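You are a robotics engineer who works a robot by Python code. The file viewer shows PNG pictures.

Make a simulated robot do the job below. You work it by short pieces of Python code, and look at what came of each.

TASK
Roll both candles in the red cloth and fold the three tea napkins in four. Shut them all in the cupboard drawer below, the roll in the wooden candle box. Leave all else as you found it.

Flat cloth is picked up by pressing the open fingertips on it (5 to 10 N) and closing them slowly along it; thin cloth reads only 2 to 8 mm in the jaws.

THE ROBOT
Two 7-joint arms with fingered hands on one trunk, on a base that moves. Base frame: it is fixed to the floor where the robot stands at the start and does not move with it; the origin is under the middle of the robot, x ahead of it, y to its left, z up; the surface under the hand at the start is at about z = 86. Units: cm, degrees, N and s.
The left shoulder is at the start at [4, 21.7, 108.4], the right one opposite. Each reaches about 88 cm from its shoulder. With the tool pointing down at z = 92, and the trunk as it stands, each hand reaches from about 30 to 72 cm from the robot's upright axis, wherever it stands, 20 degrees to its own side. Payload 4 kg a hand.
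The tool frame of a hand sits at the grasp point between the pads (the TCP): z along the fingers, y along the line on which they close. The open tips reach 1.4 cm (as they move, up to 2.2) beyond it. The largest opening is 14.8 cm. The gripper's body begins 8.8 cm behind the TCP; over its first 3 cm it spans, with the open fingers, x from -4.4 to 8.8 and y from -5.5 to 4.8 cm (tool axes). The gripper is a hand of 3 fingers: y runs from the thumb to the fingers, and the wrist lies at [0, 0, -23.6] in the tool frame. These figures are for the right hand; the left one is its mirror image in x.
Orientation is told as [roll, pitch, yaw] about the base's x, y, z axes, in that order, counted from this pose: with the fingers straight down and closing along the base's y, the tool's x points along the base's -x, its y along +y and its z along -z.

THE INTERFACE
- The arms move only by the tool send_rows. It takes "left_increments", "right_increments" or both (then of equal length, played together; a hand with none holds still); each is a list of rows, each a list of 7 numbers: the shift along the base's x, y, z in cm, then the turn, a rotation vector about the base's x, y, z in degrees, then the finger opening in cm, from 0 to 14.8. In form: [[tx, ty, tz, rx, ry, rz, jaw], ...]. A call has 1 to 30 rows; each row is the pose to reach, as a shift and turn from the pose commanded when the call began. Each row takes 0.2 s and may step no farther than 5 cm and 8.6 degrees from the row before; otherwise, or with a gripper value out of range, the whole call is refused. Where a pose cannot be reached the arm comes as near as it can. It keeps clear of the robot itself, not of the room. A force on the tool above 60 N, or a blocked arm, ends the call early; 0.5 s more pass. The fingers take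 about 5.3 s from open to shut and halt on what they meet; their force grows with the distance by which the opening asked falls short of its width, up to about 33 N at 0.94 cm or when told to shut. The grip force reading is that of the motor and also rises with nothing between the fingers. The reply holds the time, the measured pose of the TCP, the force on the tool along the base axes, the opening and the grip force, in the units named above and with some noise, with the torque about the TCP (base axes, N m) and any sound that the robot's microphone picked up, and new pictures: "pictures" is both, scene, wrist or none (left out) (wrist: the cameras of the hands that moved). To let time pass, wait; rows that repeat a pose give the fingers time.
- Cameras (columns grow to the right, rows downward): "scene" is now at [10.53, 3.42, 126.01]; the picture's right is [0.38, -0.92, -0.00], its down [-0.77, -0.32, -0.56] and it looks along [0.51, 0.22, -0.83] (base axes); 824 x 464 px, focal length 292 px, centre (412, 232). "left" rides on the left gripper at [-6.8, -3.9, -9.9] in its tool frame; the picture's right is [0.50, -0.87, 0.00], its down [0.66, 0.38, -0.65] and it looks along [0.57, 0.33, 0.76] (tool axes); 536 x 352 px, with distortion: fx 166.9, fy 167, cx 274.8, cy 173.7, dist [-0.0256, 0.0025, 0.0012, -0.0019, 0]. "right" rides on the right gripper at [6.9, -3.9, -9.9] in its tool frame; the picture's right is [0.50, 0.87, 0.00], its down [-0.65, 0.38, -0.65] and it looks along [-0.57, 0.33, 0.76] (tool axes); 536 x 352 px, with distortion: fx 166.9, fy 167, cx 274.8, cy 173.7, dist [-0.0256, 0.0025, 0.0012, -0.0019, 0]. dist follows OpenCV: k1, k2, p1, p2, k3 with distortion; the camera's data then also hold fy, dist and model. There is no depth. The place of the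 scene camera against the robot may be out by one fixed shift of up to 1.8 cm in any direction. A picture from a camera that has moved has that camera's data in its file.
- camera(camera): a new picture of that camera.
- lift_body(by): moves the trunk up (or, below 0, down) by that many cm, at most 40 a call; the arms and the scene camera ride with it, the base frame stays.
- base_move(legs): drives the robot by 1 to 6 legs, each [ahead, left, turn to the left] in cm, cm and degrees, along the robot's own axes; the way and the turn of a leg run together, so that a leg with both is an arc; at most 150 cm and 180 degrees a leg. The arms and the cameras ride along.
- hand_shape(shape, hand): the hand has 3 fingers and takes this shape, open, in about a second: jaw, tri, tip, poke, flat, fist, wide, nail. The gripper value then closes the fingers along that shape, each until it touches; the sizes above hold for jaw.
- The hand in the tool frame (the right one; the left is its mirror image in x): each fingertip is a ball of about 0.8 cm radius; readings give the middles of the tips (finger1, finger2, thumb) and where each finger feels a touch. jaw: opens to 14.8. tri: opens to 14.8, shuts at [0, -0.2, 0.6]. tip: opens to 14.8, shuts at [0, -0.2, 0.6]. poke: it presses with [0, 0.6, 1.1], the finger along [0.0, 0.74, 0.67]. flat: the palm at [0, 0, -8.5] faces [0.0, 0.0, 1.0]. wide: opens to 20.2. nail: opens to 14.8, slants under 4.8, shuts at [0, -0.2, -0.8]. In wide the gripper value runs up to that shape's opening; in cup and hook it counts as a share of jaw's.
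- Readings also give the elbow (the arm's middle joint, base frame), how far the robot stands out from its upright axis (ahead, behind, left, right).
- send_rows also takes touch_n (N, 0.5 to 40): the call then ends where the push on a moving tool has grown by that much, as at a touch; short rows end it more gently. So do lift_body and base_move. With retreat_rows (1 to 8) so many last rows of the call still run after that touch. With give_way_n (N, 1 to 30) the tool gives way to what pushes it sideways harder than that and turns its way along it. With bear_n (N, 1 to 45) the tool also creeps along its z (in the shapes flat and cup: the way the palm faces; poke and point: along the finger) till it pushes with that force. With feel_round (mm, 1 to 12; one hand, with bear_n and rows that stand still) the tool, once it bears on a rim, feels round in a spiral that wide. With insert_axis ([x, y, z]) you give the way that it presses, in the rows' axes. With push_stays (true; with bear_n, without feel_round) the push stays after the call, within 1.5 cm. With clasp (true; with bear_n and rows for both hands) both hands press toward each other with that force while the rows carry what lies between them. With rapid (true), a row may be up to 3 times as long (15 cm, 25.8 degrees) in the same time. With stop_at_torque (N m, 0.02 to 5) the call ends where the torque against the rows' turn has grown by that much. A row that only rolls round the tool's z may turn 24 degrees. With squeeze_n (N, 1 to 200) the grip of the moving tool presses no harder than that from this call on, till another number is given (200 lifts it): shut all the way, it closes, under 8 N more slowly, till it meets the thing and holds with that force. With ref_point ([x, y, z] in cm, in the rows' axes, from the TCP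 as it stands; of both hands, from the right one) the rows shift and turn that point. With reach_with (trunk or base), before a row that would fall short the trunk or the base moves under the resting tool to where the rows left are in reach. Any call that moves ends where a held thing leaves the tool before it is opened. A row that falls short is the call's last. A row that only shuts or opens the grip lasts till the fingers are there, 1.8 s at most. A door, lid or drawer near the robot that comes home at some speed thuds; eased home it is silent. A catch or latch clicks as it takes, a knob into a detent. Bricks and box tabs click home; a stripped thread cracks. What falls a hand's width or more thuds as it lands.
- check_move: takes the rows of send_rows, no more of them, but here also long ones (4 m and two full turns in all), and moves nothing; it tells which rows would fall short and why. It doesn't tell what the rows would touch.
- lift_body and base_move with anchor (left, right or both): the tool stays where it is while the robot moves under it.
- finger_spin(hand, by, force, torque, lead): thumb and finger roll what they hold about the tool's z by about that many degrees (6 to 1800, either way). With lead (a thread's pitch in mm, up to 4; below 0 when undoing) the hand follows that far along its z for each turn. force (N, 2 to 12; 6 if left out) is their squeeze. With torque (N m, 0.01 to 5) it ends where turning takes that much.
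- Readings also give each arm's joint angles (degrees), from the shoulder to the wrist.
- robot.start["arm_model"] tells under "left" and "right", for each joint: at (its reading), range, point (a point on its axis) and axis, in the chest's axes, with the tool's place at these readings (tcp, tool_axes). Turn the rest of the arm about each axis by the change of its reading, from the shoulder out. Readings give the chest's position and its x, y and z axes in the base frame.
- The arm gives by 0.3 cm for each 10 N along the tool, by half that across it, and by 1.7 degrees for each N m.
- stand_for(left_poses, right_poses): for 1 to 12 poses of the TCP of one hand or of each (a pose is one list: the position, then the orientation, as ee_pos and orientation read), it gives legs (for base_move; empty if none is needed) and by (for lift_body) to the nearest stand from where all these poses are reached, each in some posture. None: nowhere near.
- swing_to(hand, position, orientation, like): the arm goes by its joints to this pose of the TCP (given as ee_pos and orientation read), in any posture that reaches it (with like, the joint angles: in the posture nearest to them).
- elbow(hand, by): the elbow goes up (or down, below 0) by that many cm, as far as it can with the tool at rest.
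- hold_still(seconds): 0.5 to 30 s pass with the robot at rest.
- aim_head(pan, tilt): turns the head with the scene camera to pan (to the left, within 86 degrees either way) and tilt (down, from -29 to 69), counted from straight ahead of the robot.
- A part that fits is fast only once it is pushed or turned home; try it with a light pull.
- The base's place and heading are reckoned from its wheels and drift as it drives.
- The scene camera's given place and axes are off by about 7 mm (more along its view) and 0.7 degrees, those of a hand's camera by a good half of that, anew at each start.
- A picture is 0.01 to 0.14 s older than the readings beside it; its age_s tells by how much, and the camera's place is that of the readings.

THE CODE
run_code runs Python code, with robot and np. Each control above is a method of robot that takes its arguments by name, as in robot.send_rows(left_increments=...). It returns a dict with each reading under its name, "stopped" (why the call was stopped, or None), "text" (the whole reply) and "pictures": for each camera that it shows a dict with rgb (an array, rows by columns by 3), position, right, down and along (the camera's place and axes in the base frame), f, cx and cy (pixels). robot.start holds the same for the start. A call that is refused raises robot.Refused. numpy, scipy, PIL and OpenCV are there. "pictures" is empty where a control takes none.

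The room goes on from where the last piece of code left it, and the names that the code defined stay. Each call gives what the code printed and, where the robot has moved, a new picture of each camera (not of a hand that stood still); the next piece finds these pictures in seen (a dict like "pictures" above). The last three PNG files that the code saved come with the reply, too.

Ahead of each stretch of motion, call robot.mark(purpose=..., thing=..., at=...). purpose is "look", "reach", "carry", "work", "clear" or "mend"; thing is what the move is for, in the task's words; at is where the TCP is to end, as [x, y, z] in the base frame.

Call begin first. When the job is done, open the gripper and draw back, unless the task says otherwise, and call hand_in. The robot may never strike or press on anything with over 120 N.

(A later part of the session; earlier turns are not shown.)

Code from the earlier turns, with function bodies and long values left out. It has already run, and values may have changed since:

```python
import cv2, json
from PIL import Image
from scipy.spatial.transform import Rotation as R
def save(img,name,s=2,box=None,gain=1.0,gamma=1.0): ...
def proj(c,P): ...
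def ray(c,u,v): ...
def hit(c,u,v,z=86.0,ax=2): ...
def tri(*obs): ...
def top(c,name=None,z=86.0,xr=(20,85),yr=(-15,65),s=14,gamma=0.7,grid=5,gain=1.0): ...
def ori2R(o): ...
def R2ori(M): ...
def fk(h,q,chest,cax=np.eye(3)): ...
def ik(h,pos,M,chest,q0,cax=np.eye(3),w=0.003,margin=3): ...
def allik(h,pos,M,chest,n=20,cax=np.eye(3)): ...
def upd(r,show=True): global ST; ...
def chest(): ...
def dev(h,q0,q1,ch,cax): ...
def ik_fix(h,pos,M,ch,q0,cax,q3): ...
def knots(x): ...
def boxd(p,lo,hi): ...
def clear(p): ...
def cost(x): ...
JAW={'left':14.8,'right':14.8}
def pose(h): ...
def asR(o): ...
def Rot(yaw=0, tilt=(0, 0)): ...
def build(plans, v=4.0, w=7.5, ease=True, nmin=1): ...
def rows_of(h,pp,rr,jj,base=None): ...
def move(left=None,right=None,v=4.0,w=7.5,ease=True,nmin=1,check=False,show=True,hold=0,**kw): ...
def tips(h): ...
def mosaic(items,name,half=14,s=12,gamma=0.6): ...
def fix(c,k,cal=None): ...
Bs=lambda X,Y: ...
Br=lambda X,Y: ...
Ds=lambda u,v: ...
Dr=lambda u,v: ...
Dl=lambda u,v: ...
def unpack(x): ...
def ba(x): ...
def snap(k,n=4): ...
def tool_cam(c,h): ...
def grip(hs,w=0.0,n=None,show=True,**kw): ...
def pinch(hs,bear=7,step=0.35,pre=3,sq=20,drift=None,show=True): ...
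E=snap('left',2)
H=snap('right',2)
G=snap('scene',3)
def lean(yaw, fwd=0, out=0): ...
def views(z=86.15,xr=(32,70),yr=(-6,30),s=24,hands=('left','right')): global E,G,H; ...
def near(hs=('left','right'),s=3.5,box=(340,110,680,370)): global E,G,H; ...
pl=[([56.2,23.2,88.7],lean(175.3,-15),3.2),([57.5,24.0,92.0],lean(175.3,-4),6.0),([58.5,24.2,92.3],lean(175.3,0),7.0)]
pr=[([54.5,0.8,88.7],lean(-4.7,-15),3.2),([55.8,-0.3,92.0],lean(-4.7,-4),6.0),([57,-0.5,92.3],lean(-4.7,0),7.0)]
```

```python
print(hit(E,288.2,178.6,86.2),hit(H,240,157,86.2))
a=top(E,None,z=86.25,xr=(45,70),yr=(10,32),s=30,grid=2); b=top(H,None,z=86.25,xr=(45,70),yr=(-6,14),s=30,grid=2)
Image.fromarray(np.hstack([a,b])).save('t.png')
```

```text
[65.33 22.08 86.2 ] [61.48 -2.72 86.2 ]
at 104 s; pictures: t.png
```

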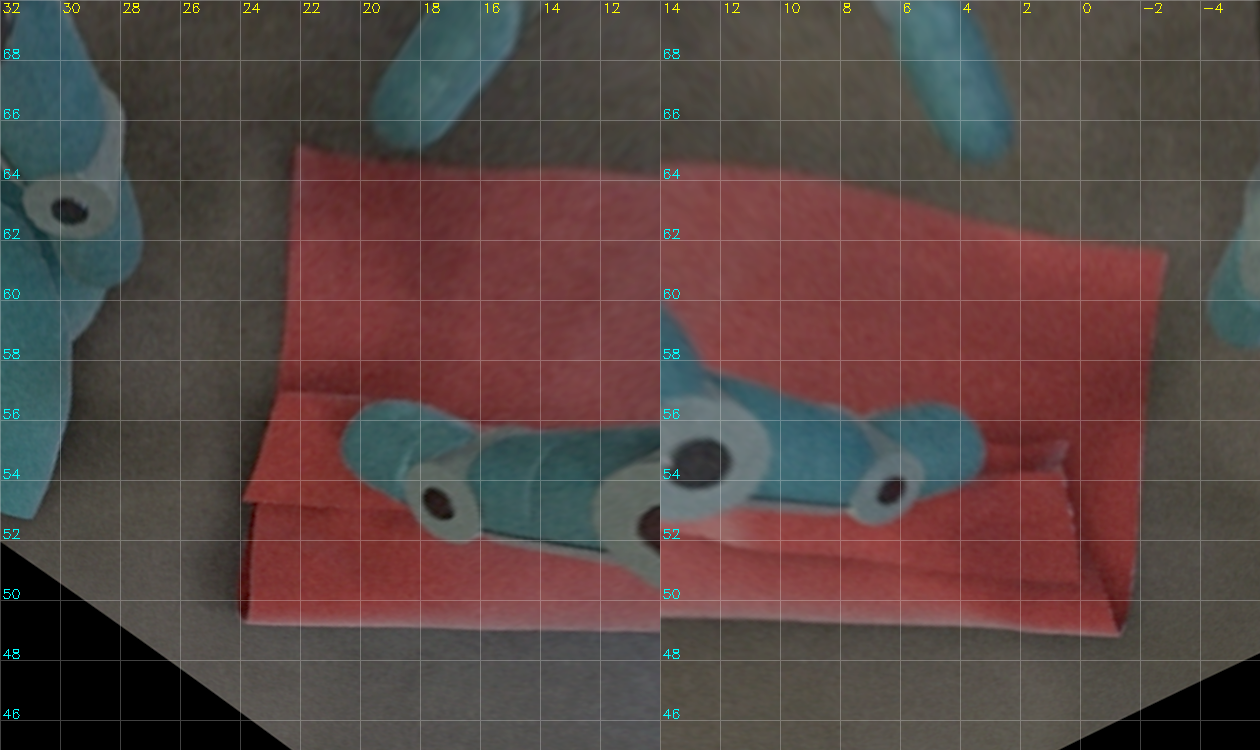

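```python
def dirv(a): return np.array([np.cos(np.radians(a)),np.sin(np.radians(a)),0])
robot.mark(purpose='reach',thing='red cloth',at=[64.95,19.4,87.8])
ML1=lean(204,5); MR1=lean(-41.8,5)
pl=[([63,20.5,91],lean(198,4),6.15),([64.95,19.4,88.0],ML1,6.15)]; pr=[([61,-0.4,91],lean(-34,4),6.15),([62.2,-0.4,88.0],MR1,6.15)]
dl=-2.66*dirv(84)-2.0*dirv(-6); dr=2.66*dirv(78.2)-2.0*dirv(-11.8)
move(left=pl+[(np.array(pl[-1][0])+dl,None,0)],right=pr+[(np.array(pr[-1][0])+dr,None,0)],check=True)
```

```text
17 rows: every row is in reach
left fingertips at the last pose, as now bent (base frame): [[60.2, 13.5, 87.1], [66.9, 16.5, 87.7], [60.9, 20.9, 87.2]]
right fingertips at the last pose, as now bent (base frame): [[59.5, 6.6, 87.2], [65.0, 1.7, 87.8], [58.0, -0.6, 87.1]]
at 104 s; pictures: scene
```

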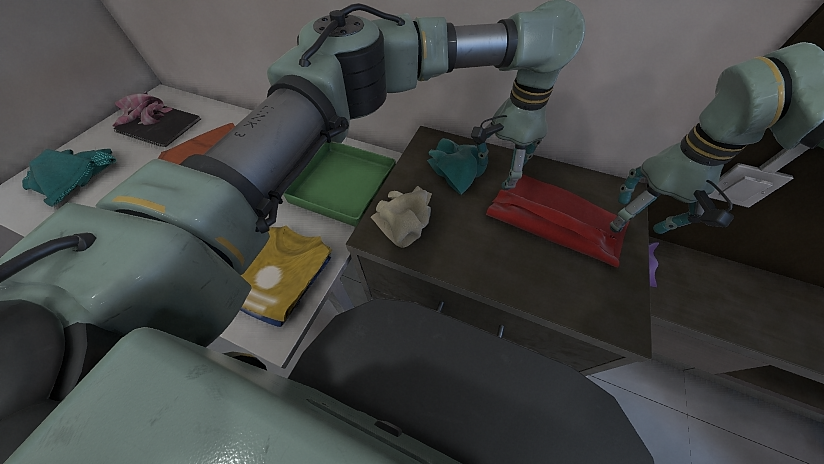

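```python
r=move(left=pl,right=pr,v=2.5)
robot.mark(purpose='work',thing='red cloth',at=[62.7,17,87.5])
r=pinch(['left','right'],bear=7,step=0.33,pre=3,sq=20,drift={'left':dl,'right':dr})
near()
```

```text
t=106.4 stop=None
  l p=[64.88, 19.37, 87.89] o=[2.3, 4.4, -155.8] F=[0.1, -0.7, 0.1] w=6.19 g=0.1 q=[84, -6, -92, 33, 114, -96, 0]
  r p=[62.21, -0.42, 87.91] o=[3.2, -3.9, -42.0] F=[0.4, 0.7, -0.5] w=6.1 g=0.2 q=[82, 30, -87, 74, -130, 100, 148]
   ["left joints allow a turn about the tool's z of: [170.0, -180.0]", "right joints allow a turn about the tool's z of: [40.0, -330.0]"]
t=111.0 stop=None
  l p=[62.58, 17.04, 87.14] o=[2.3, 4.6, -155.8] F=[1.1, 0.4, 5.1] w=1.42 g=20.5 q=[84, -5, -93, 42, 113, -96, 8]
  r p=[60.97, 2.39, 87.6] o=[3.5, -4.1, -42.2] F=[1.7, -3.6, 15.2] w=0.0 g=0.0 q=[81, 28, -87, 77, -132, 101, 153]
   left [[-0.48, 0.27, 0.09], [0.52, 0.3, 0.23], [-0.07, -0.72, 0.04]] None None
   right [[0.56, 0.37, 0.53], [-0.75, 0.51, 0.78], [-0.01, -0.66, 0.59]] [None, None, [0.36, -0.57, 1.27]] None
at 111 s; pictures: scene, right, left, h.png, s.png
```

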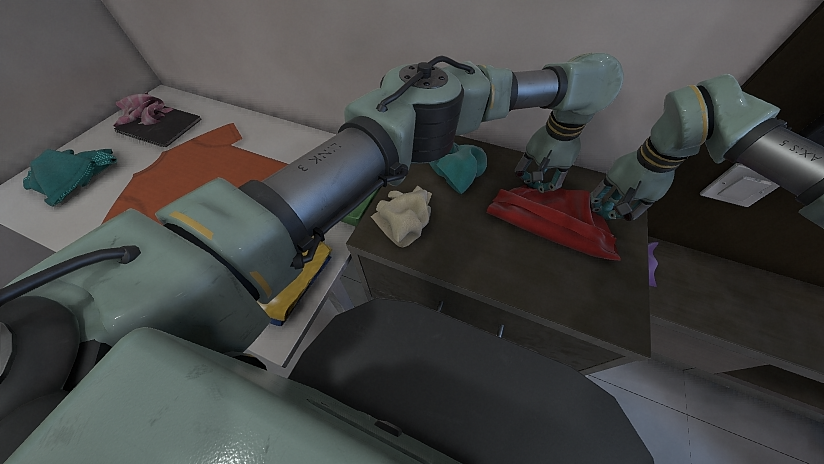

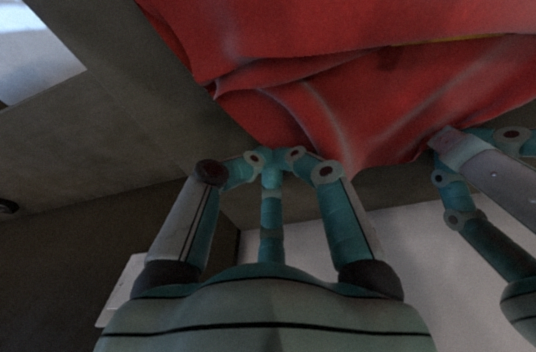

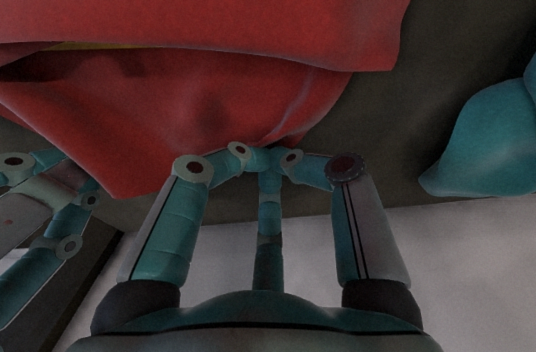

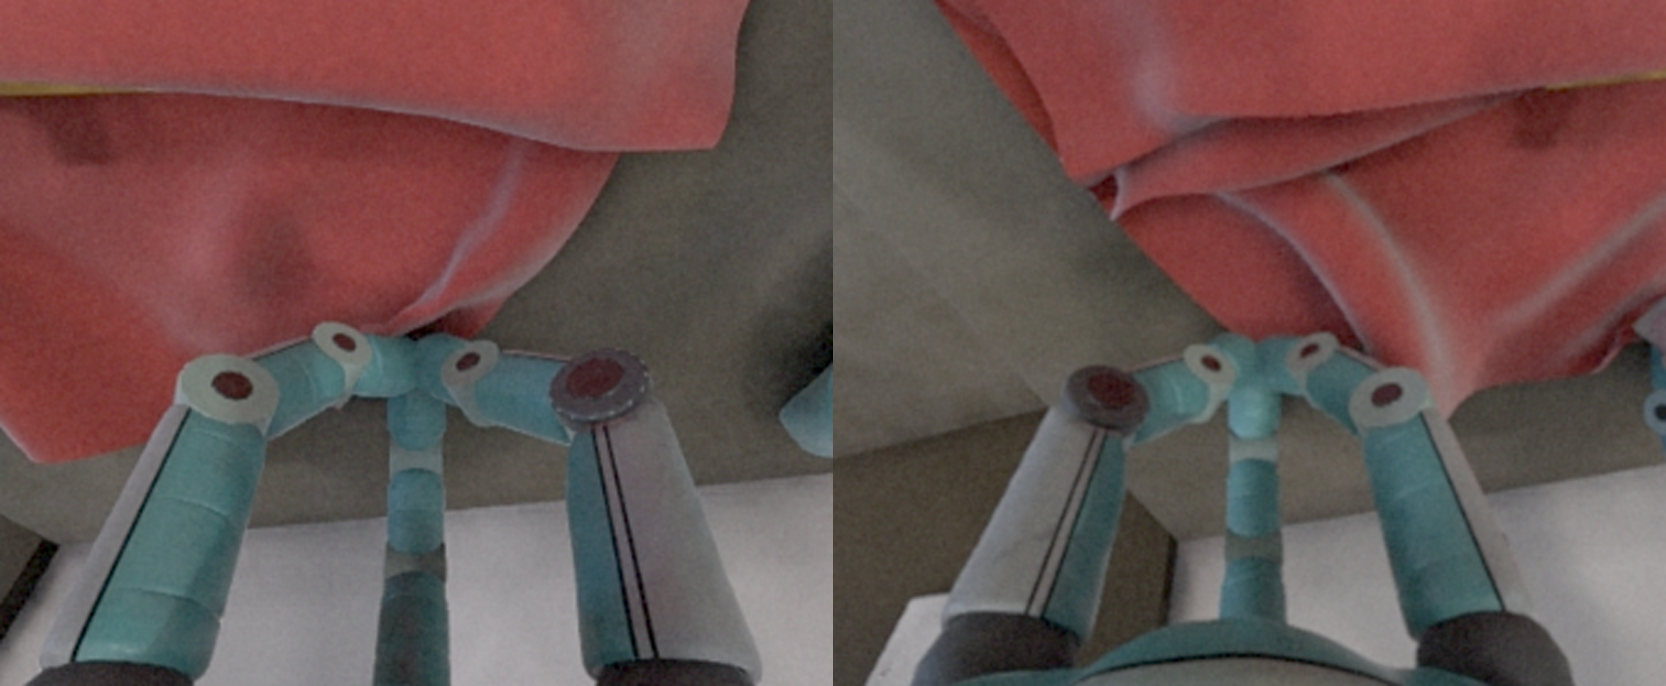

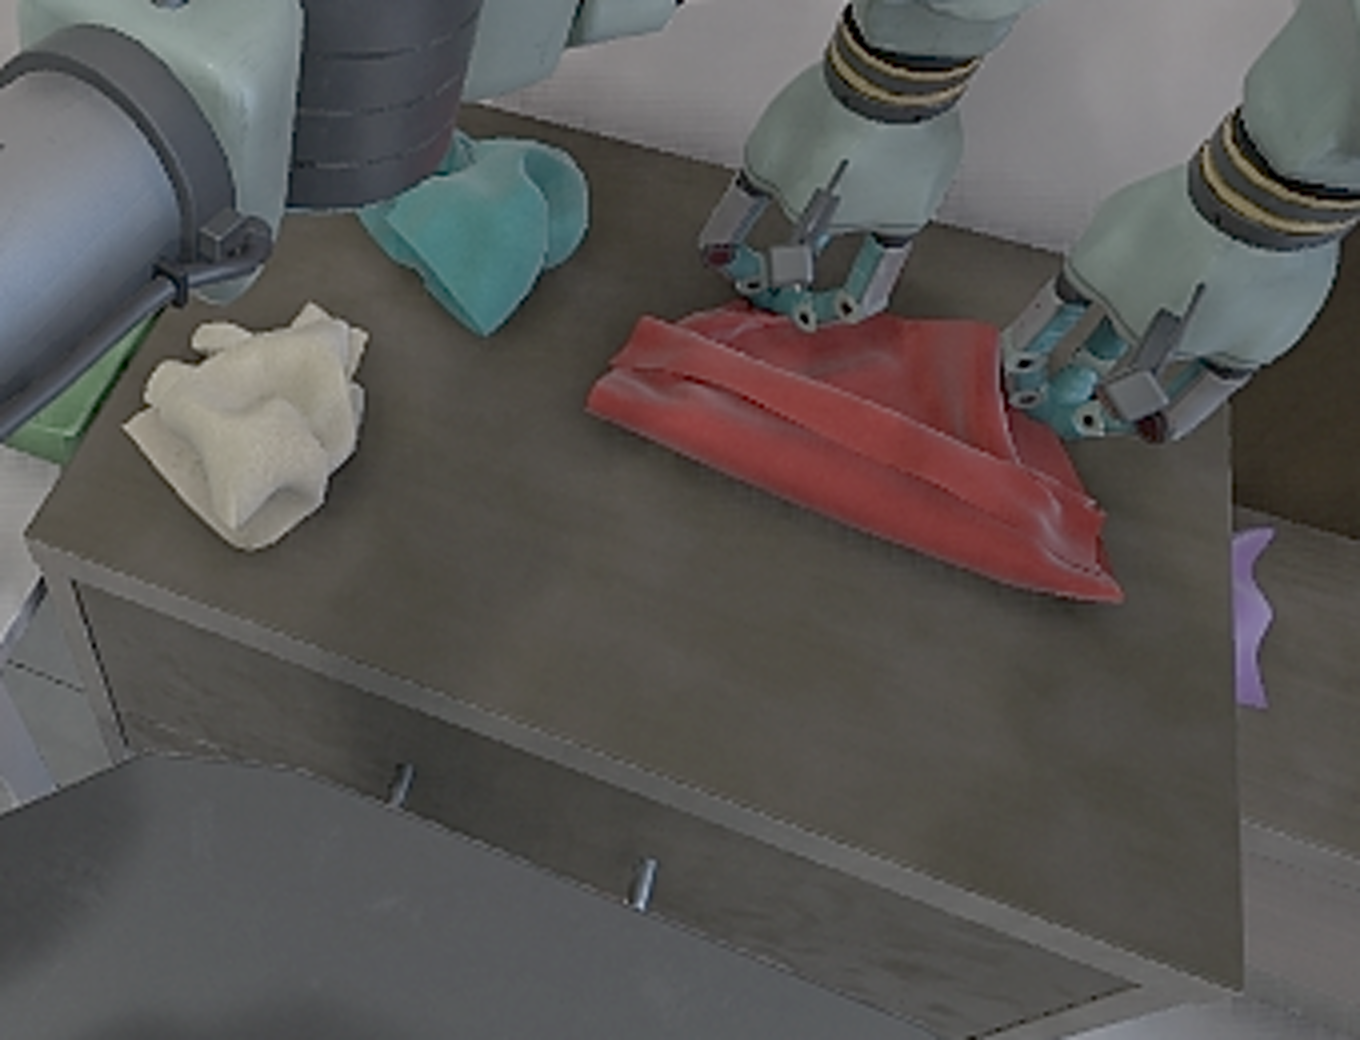

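```python
robot.mark(purpose='mend',thing='red cloth',at=[61,-1,91])
r=move(left=[([62.2,17.4,88.5],None,None),([60.8,18.8,91.2],None,None)],right=[([61.2,2.0,89.5],None,1.5),([61.5,-1.5,91.5],None,5.0)],v=1.0)
near()
```

```text
t=113.0 stop=stopped in row 7 (left hand): the held thing left the tool; the commanded pose is now the measured one
  l p=[61.48, 17.98, 89.78] o=[2.3, 4.4, -155.8] F=[0.1, -0.3, 0.7] w=0.0 g=5.3 q=[87, 0, -92, 52, 115, -98, 14]
  r p=[61.28, 0.77, 90.16] o=[3.3, -3.9, -42.1] F=[0.5, -0.1, -0.1] w=3.7 g=0.1 q=[84, 30, -87, 77, -131, 103, 150]
   ["left joints allow a turn about the tool's z of: [190.0, -180.0]", "right joints allow a turn about the tool's z of: [40.0, -330.0]", 'stopped in row 7 (left hand): the held thing left the tool; the commanded pose is now the measured one']
at 113 s; pictures: scene, right, left, h.png, s.png
```

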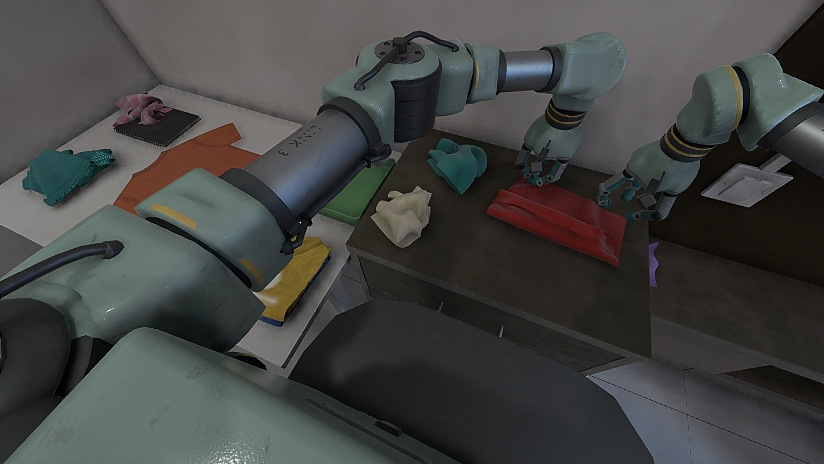

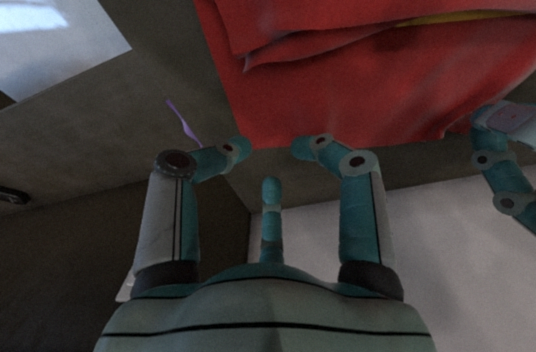

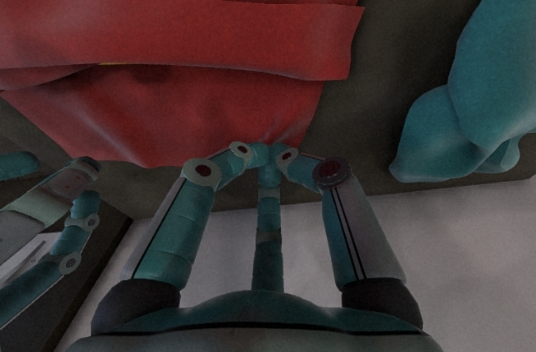

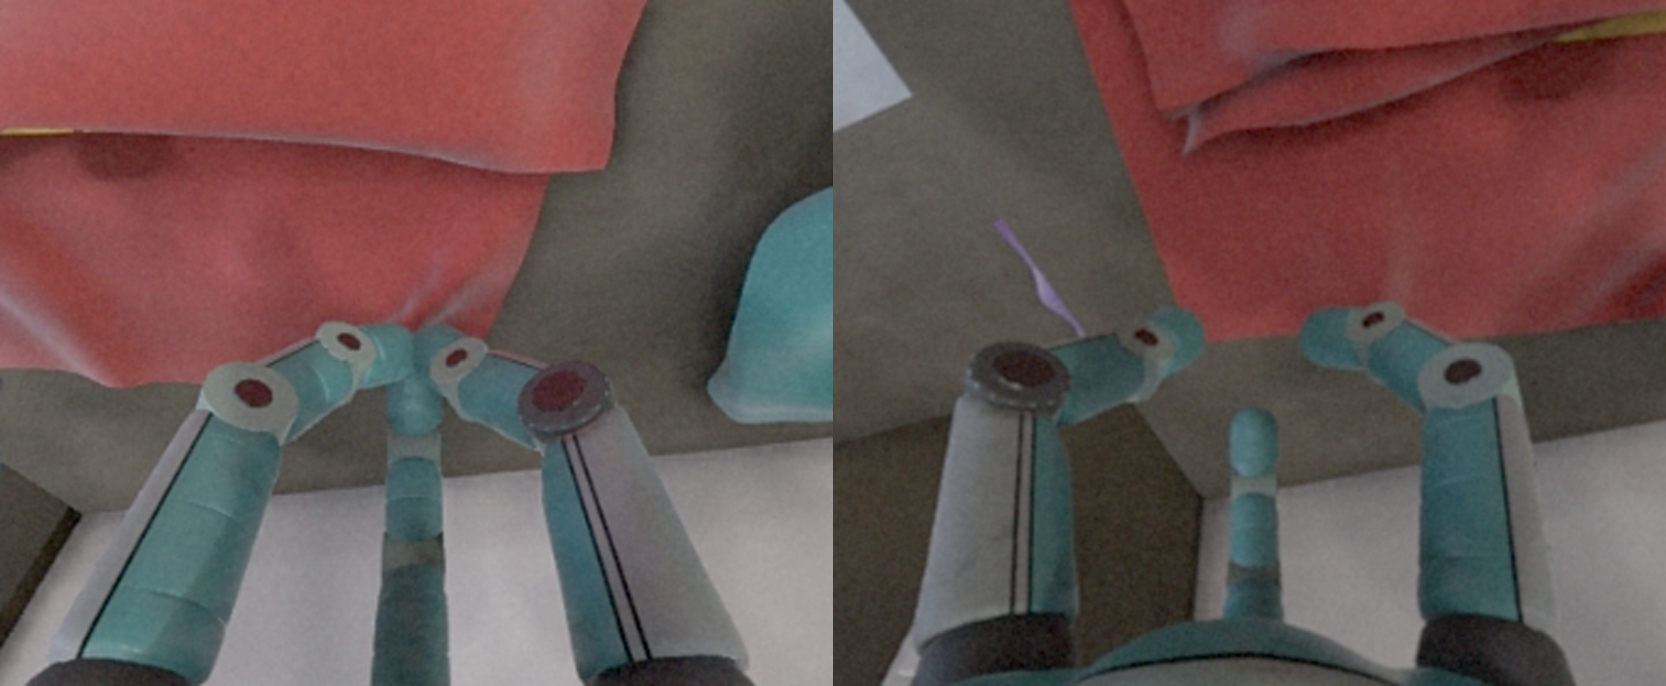

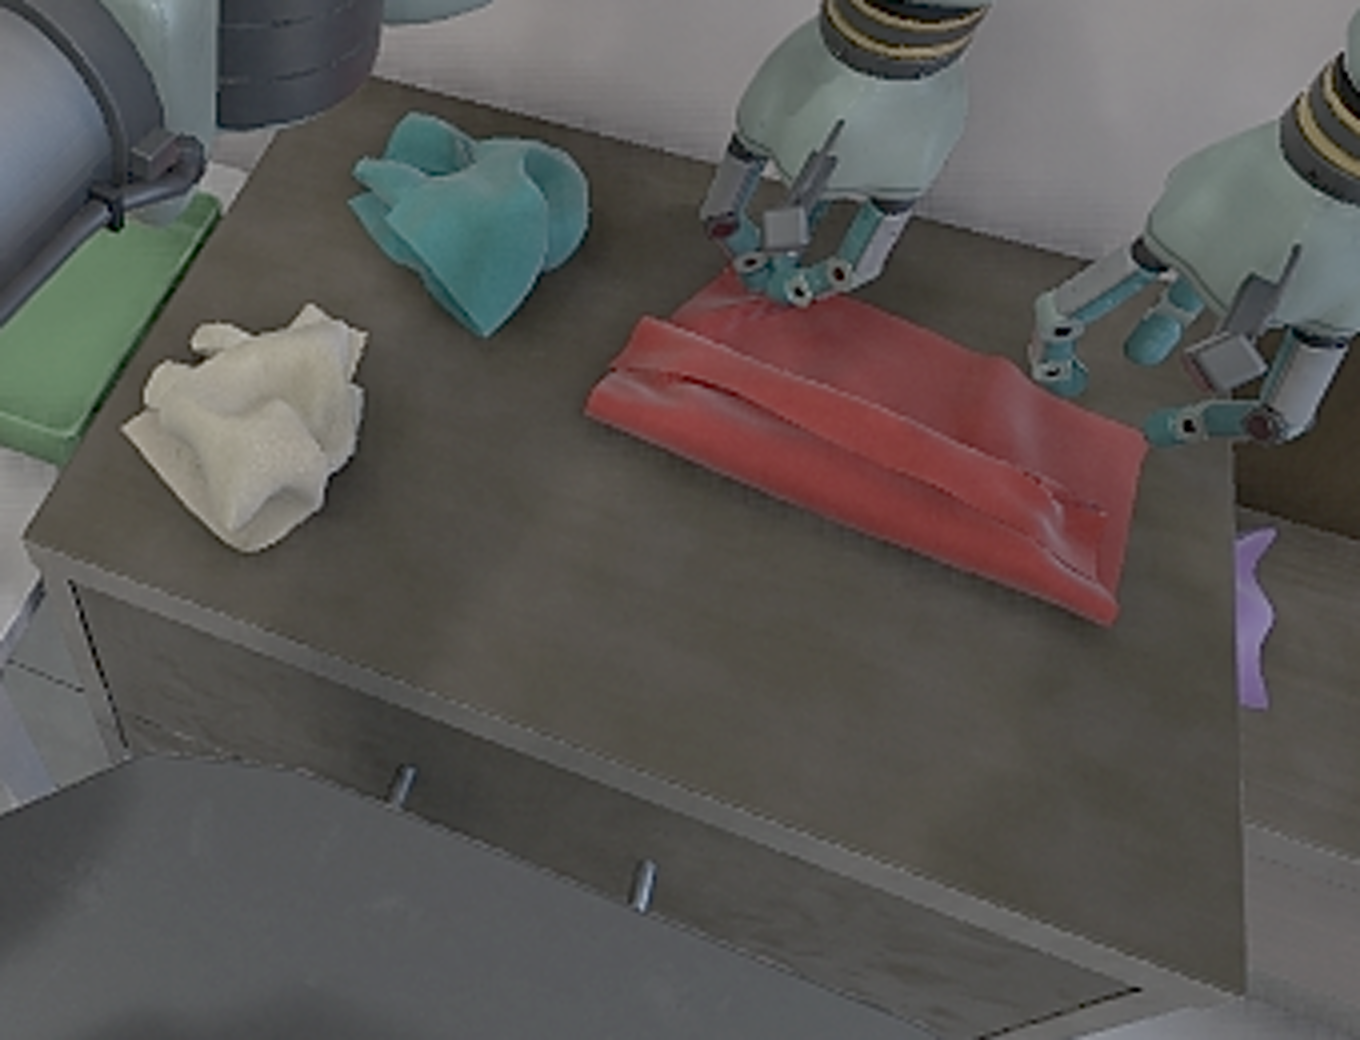

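```python
JAW['left']=0.0; JAW['right']=3.7
print(E['position'],H['position'])
a=top(E,None,z=87.2,xr=(46,68),yr=(4,28),s=32,grid=2); b=top(H,None,z=87.2,xr=(46,68),yr=(-6,18),s=32,grid=2)
Image.fromarray(np.hstack([a,b])).save('t.png')
G=snap('scene',4); top(G,'s.png',z=88.2,xr=(44,68),yr=(-6,28),s=36,grid=2,gamma=0.8,gain=1.5)
```

```text
[52.95290794 19.39615103 99.11052737] [52.29167754  2.65872881 99.84429856]
at 113 s; pictures: t.png, s.png
```

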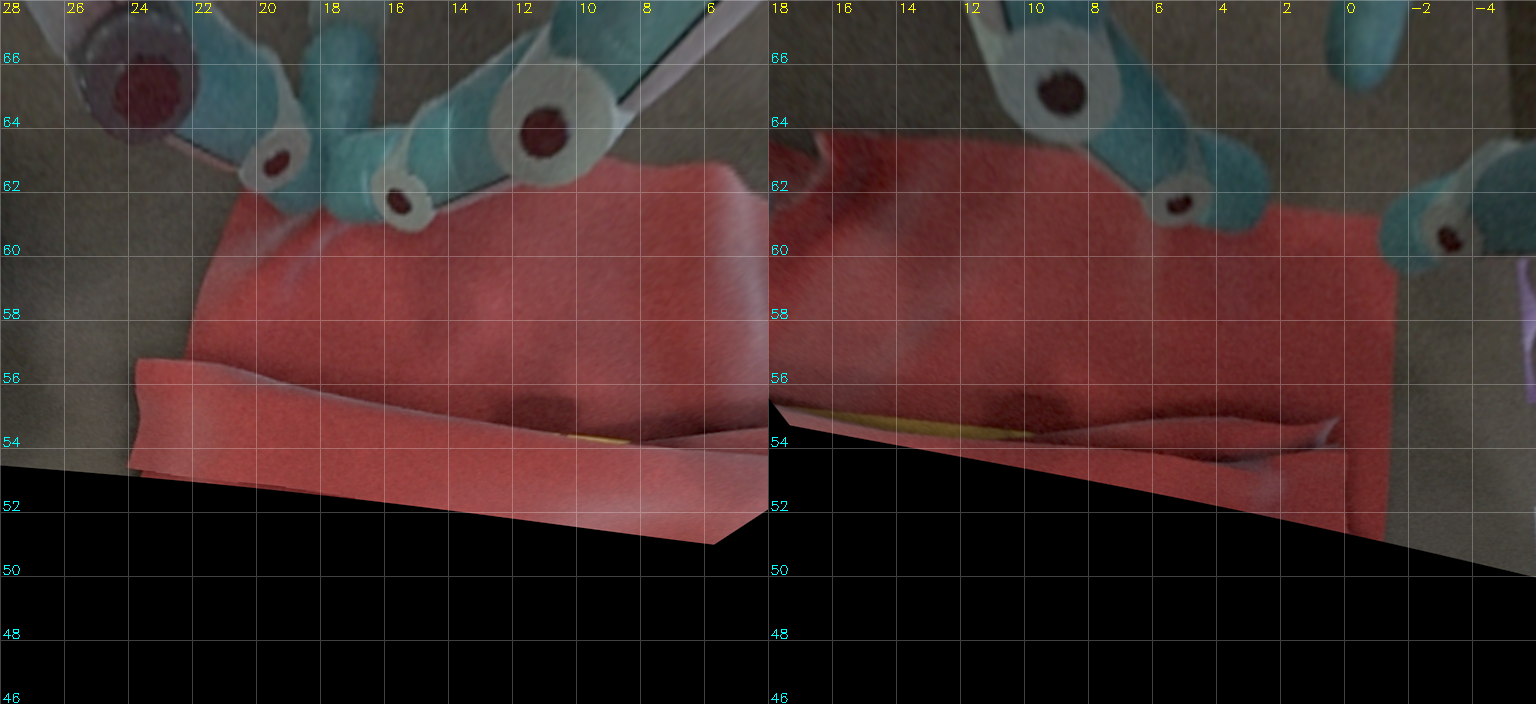

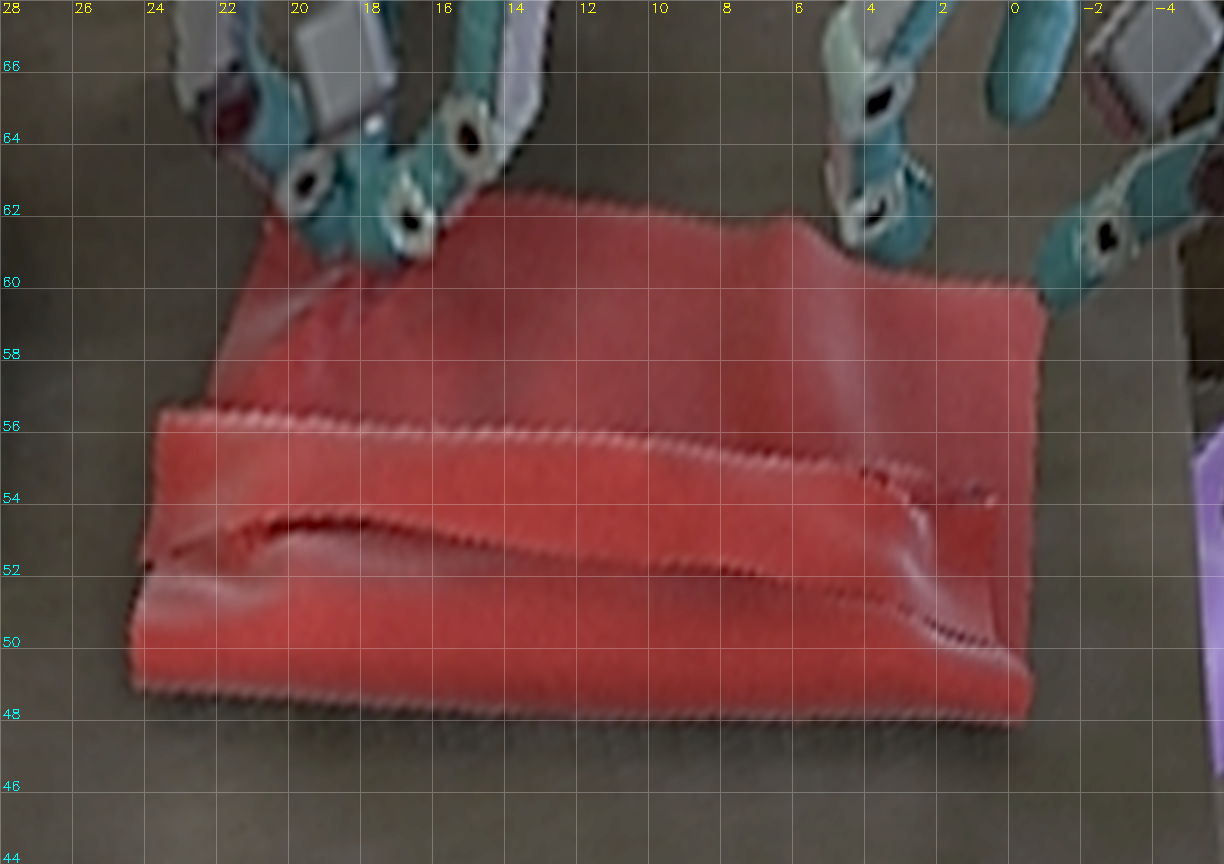

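```python
def pairR(yaw,a,lift):
    # lean so that the tip pointing along angle a is raised
    ax=dirv(a+90); return R.from_rotvec(-lift*ax,degrees=True).as_matrix()@ori2R([0,0,yaw])
robot.mark(purpose='reach',thing='red cloth',at=[63.5,17,87.8])
ML1=pairR(205,-5,4); MR1=pairR(-41,-11,3)
r=move(left=[([63.3,17.3,90.2],ML1,7.0)],right=[([62,2.2,90.2],MR1,7.0)],v=2)
near()
a=top(E,None,z=86.25,xr=(50,70),yr=(8,28),s=34,grid=2); b=top(H,None,z=86.25,xr=(50,70),yr=(-6,14),s=34,grid=2)
Image.fromarray(np.hstack([a,b])).save('t.png')
```

```text
t=117.4 stop=None
  l p=[63.47, 17.33, 90.21] o=[2.1, 3.6, -154.9] F=[-0.3, -0.6, 0.8] w=6.98 g=0.0 q=[86, -6, -91, 38, 116, -100, 7]
  r p=[61.99, 2.21, 90.22] o=[1.3, -2.7, -40.8] F=[0.3, 0.2, -0.2] w=6.96 g=0.0 q=[85, 26, -88, 71, -129, 105, 146]
   ["left joints allow a turn about the tool's z of: [180.0, -170.0]", "right joints allow a turn about the tool's z of: [40.0, -320.0]"]
at 117 s; pictures: scene, right, left, h.png, s.png, t.png
```

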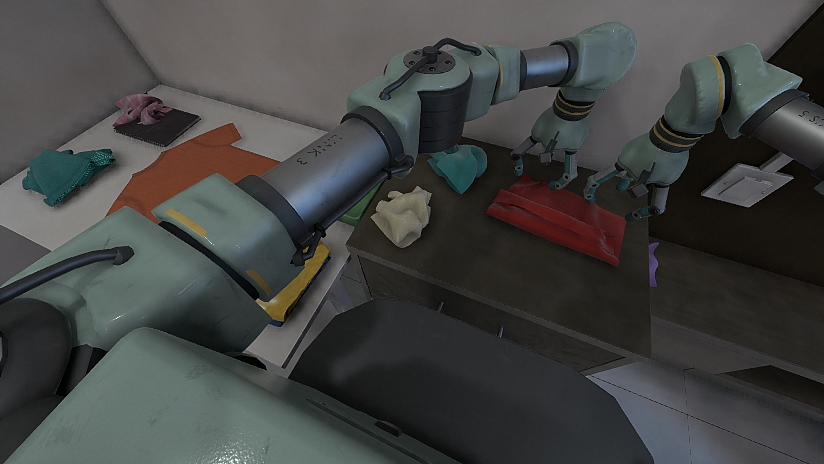

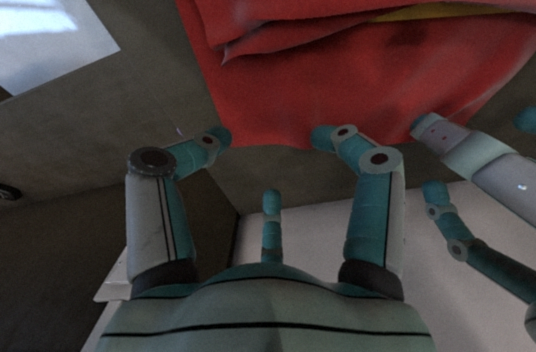

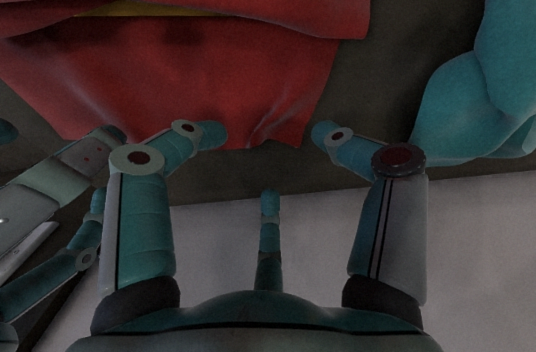

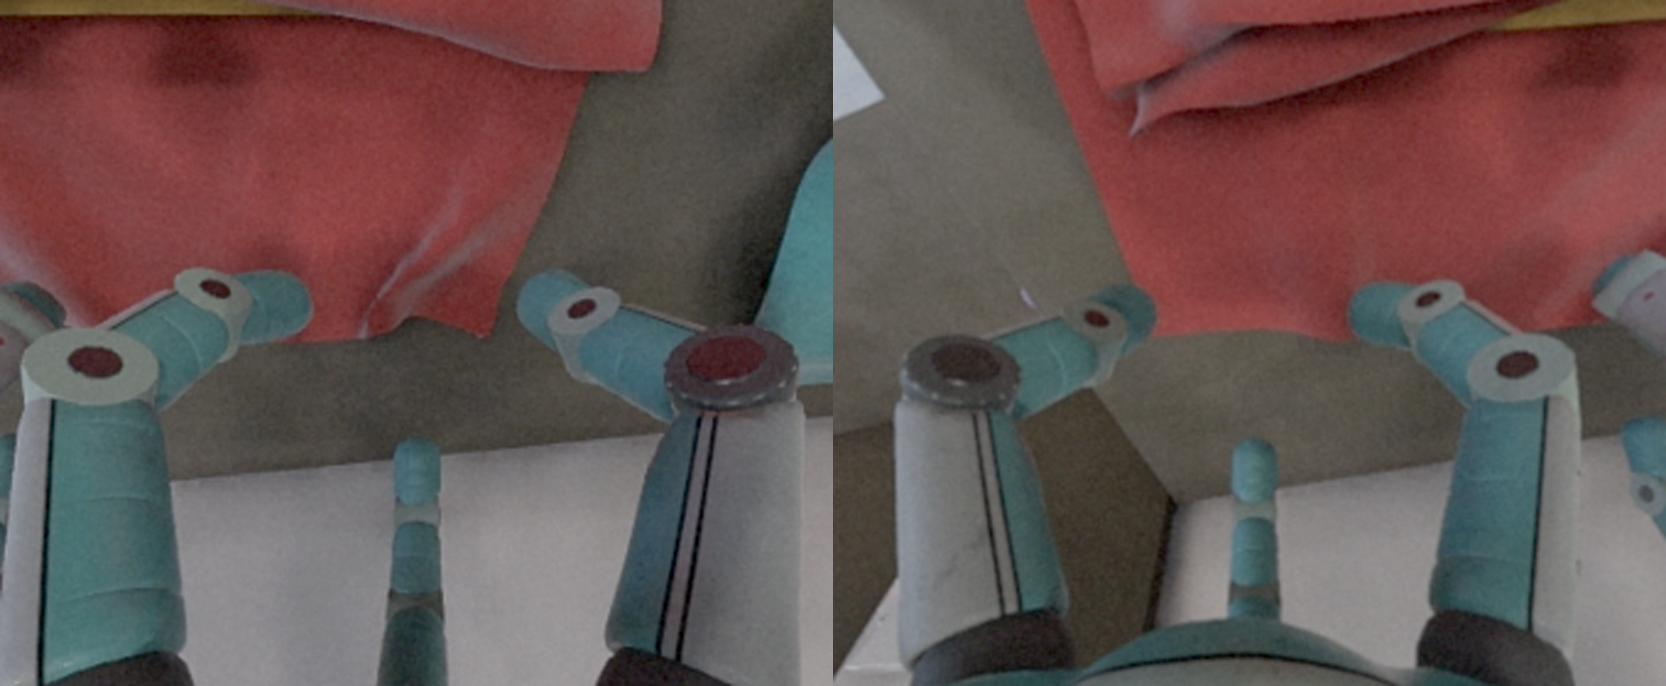

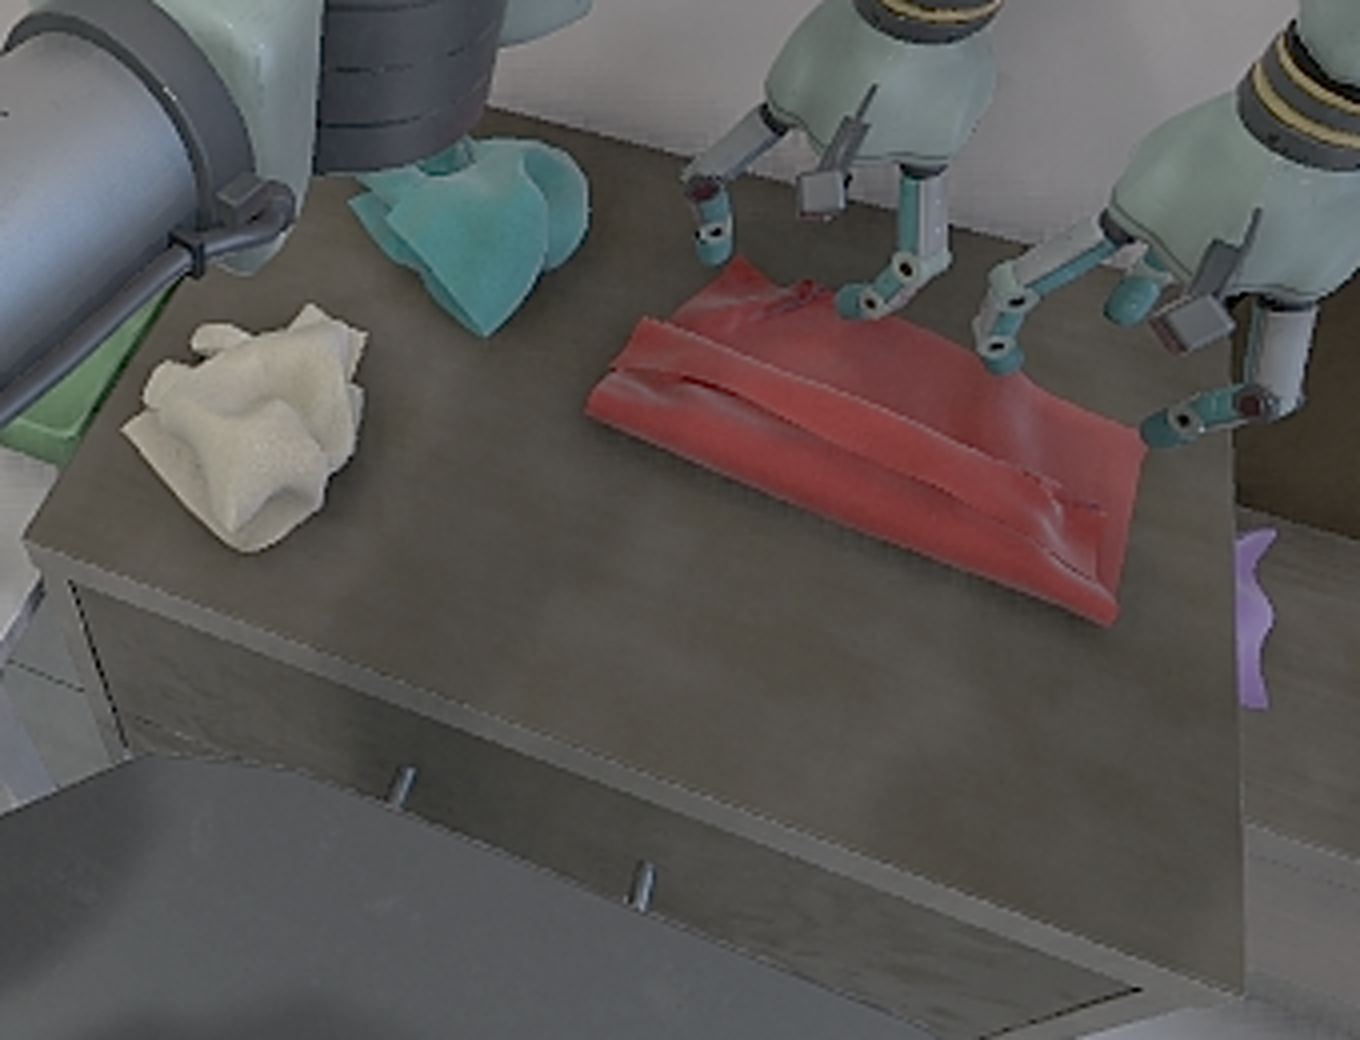

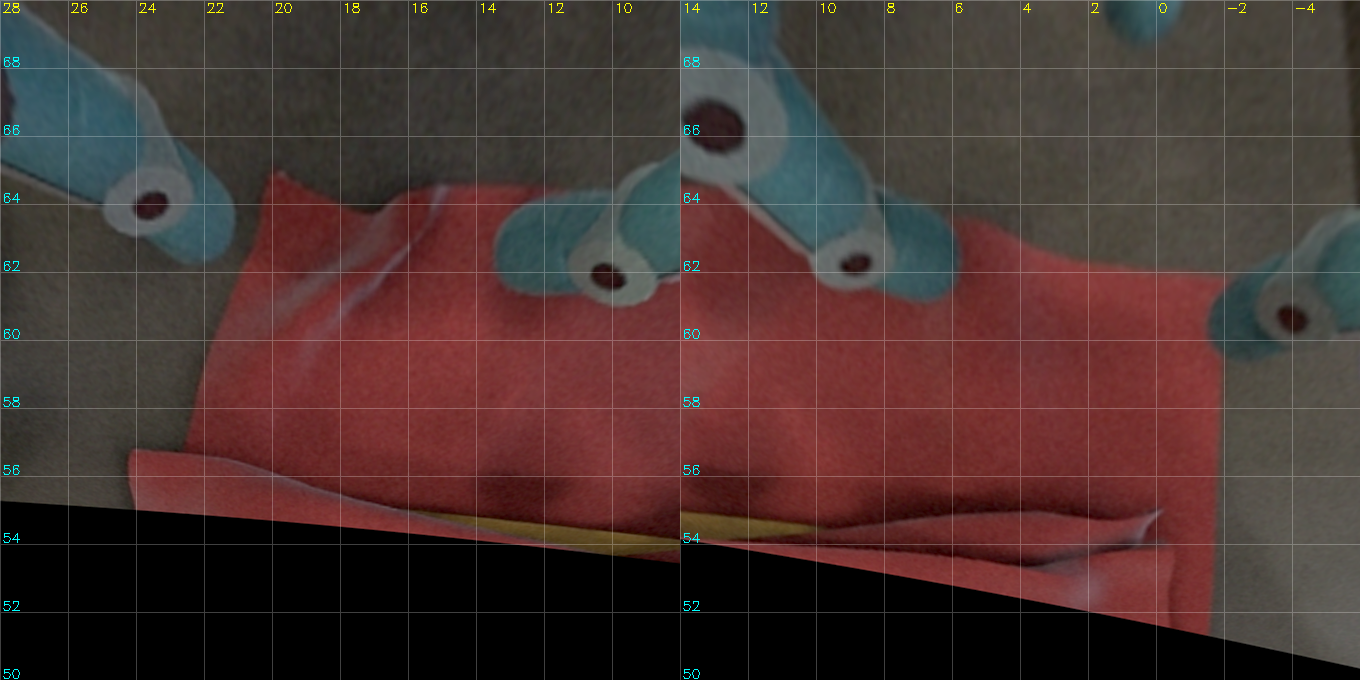

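```python
r=move(left=[([63.85,16.6,87.95],ML1,6.6)],right=[([62.15,2.05,87.9],MR1,6.6)],v=1.5)
def closeto(hs,w,bear=7,step=0.33,pre=2,drift=None,stay=True,**kw):
    if isinstance(hs,str): hs=[hs]
    n=max(1,int(np.ceil(max(abs(JAW[h]-w) for h in hs)/step))); rows={}
    for h in hs:
        dr=np.zeros(3) if not drift or h not in drift else np.array(drift[h],float)
        a=np.r_[[0]*pre,np.linspace(0,1,n+1)[1:]]
        rows[h+'_increments']=[[*map(float,dr*s),0,0,0,float(JAW[h]+(w-JAW[h])*s)] for s in a]
    if bear: kw.update(bear_n=bear,push_stays=stay)
    r=upd(robot.send_rows(**rows,**kw))
    for h in hs: JAW[h]=w; print('  ',h,r[h+'_fingertips'],r.get(h+'_touch'))
    return r
robot.mark(purpose='work',thing='red cloth',at=[63.3,16.6,87.6])
r=closeto(['left','right'],2.8,drift={'left':-0.6*dirv(-5),'right':-0.6*dirv(-11)})
near()
```

```text
t=119.3 stop=None
  l p=[63.85, 16.53, 87.88] o=[2.0, 3.5, -155.0] F=[-0.3, -0.3, 1.0] w=6.7 g=0.1 q=[84, -10, -90, 30, 114, -98, 2]
  r p=[62.16, 2.01, 87.85] o=[1.8, -2.4, -41.1] F=[0.2, 0.1, 0.1] w=6.65 g=0.1 q=[83, 26, -88, 70, -130, 102, 147]
   ["left joints allow a turn about the tool's z of: [170.0, -170.0]", "right joints allow a turn about the tool's z of: [40.0, -320.0]"]
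t=122.8 stop=stopped in row 6 (left hand): the held thing left the tool; the commanded pose is now the measured one
  l p=[63.69, 16.53, 87.62] o=[2.0, 3.5, -155.0] F=[0.8, -1.2, 7.2] w=5.23 g=0.1 q=[84, -10, -90, 31, 114, -98, 3]
  r p=[62.06, 2.08, 87.49] o=[1.8, -2.4, -41.1] F=[0.4, 0.0, -0.5] w=3.36 g=12.2 q=[82, 26, -88, 70, -130, 102, 147]
   left [[-2.84, 1.59, 0.42], [2.88, 1.67, 0.64], [0.02, -3.25, 0.51]] None
   right [[1.04, 0.63, -0.12], [-0.94, 0.59, -0.15], [0.05, -1.51, 0.12]] None
at 124 s; pictures: scene, right, left, h.png, s.png
```

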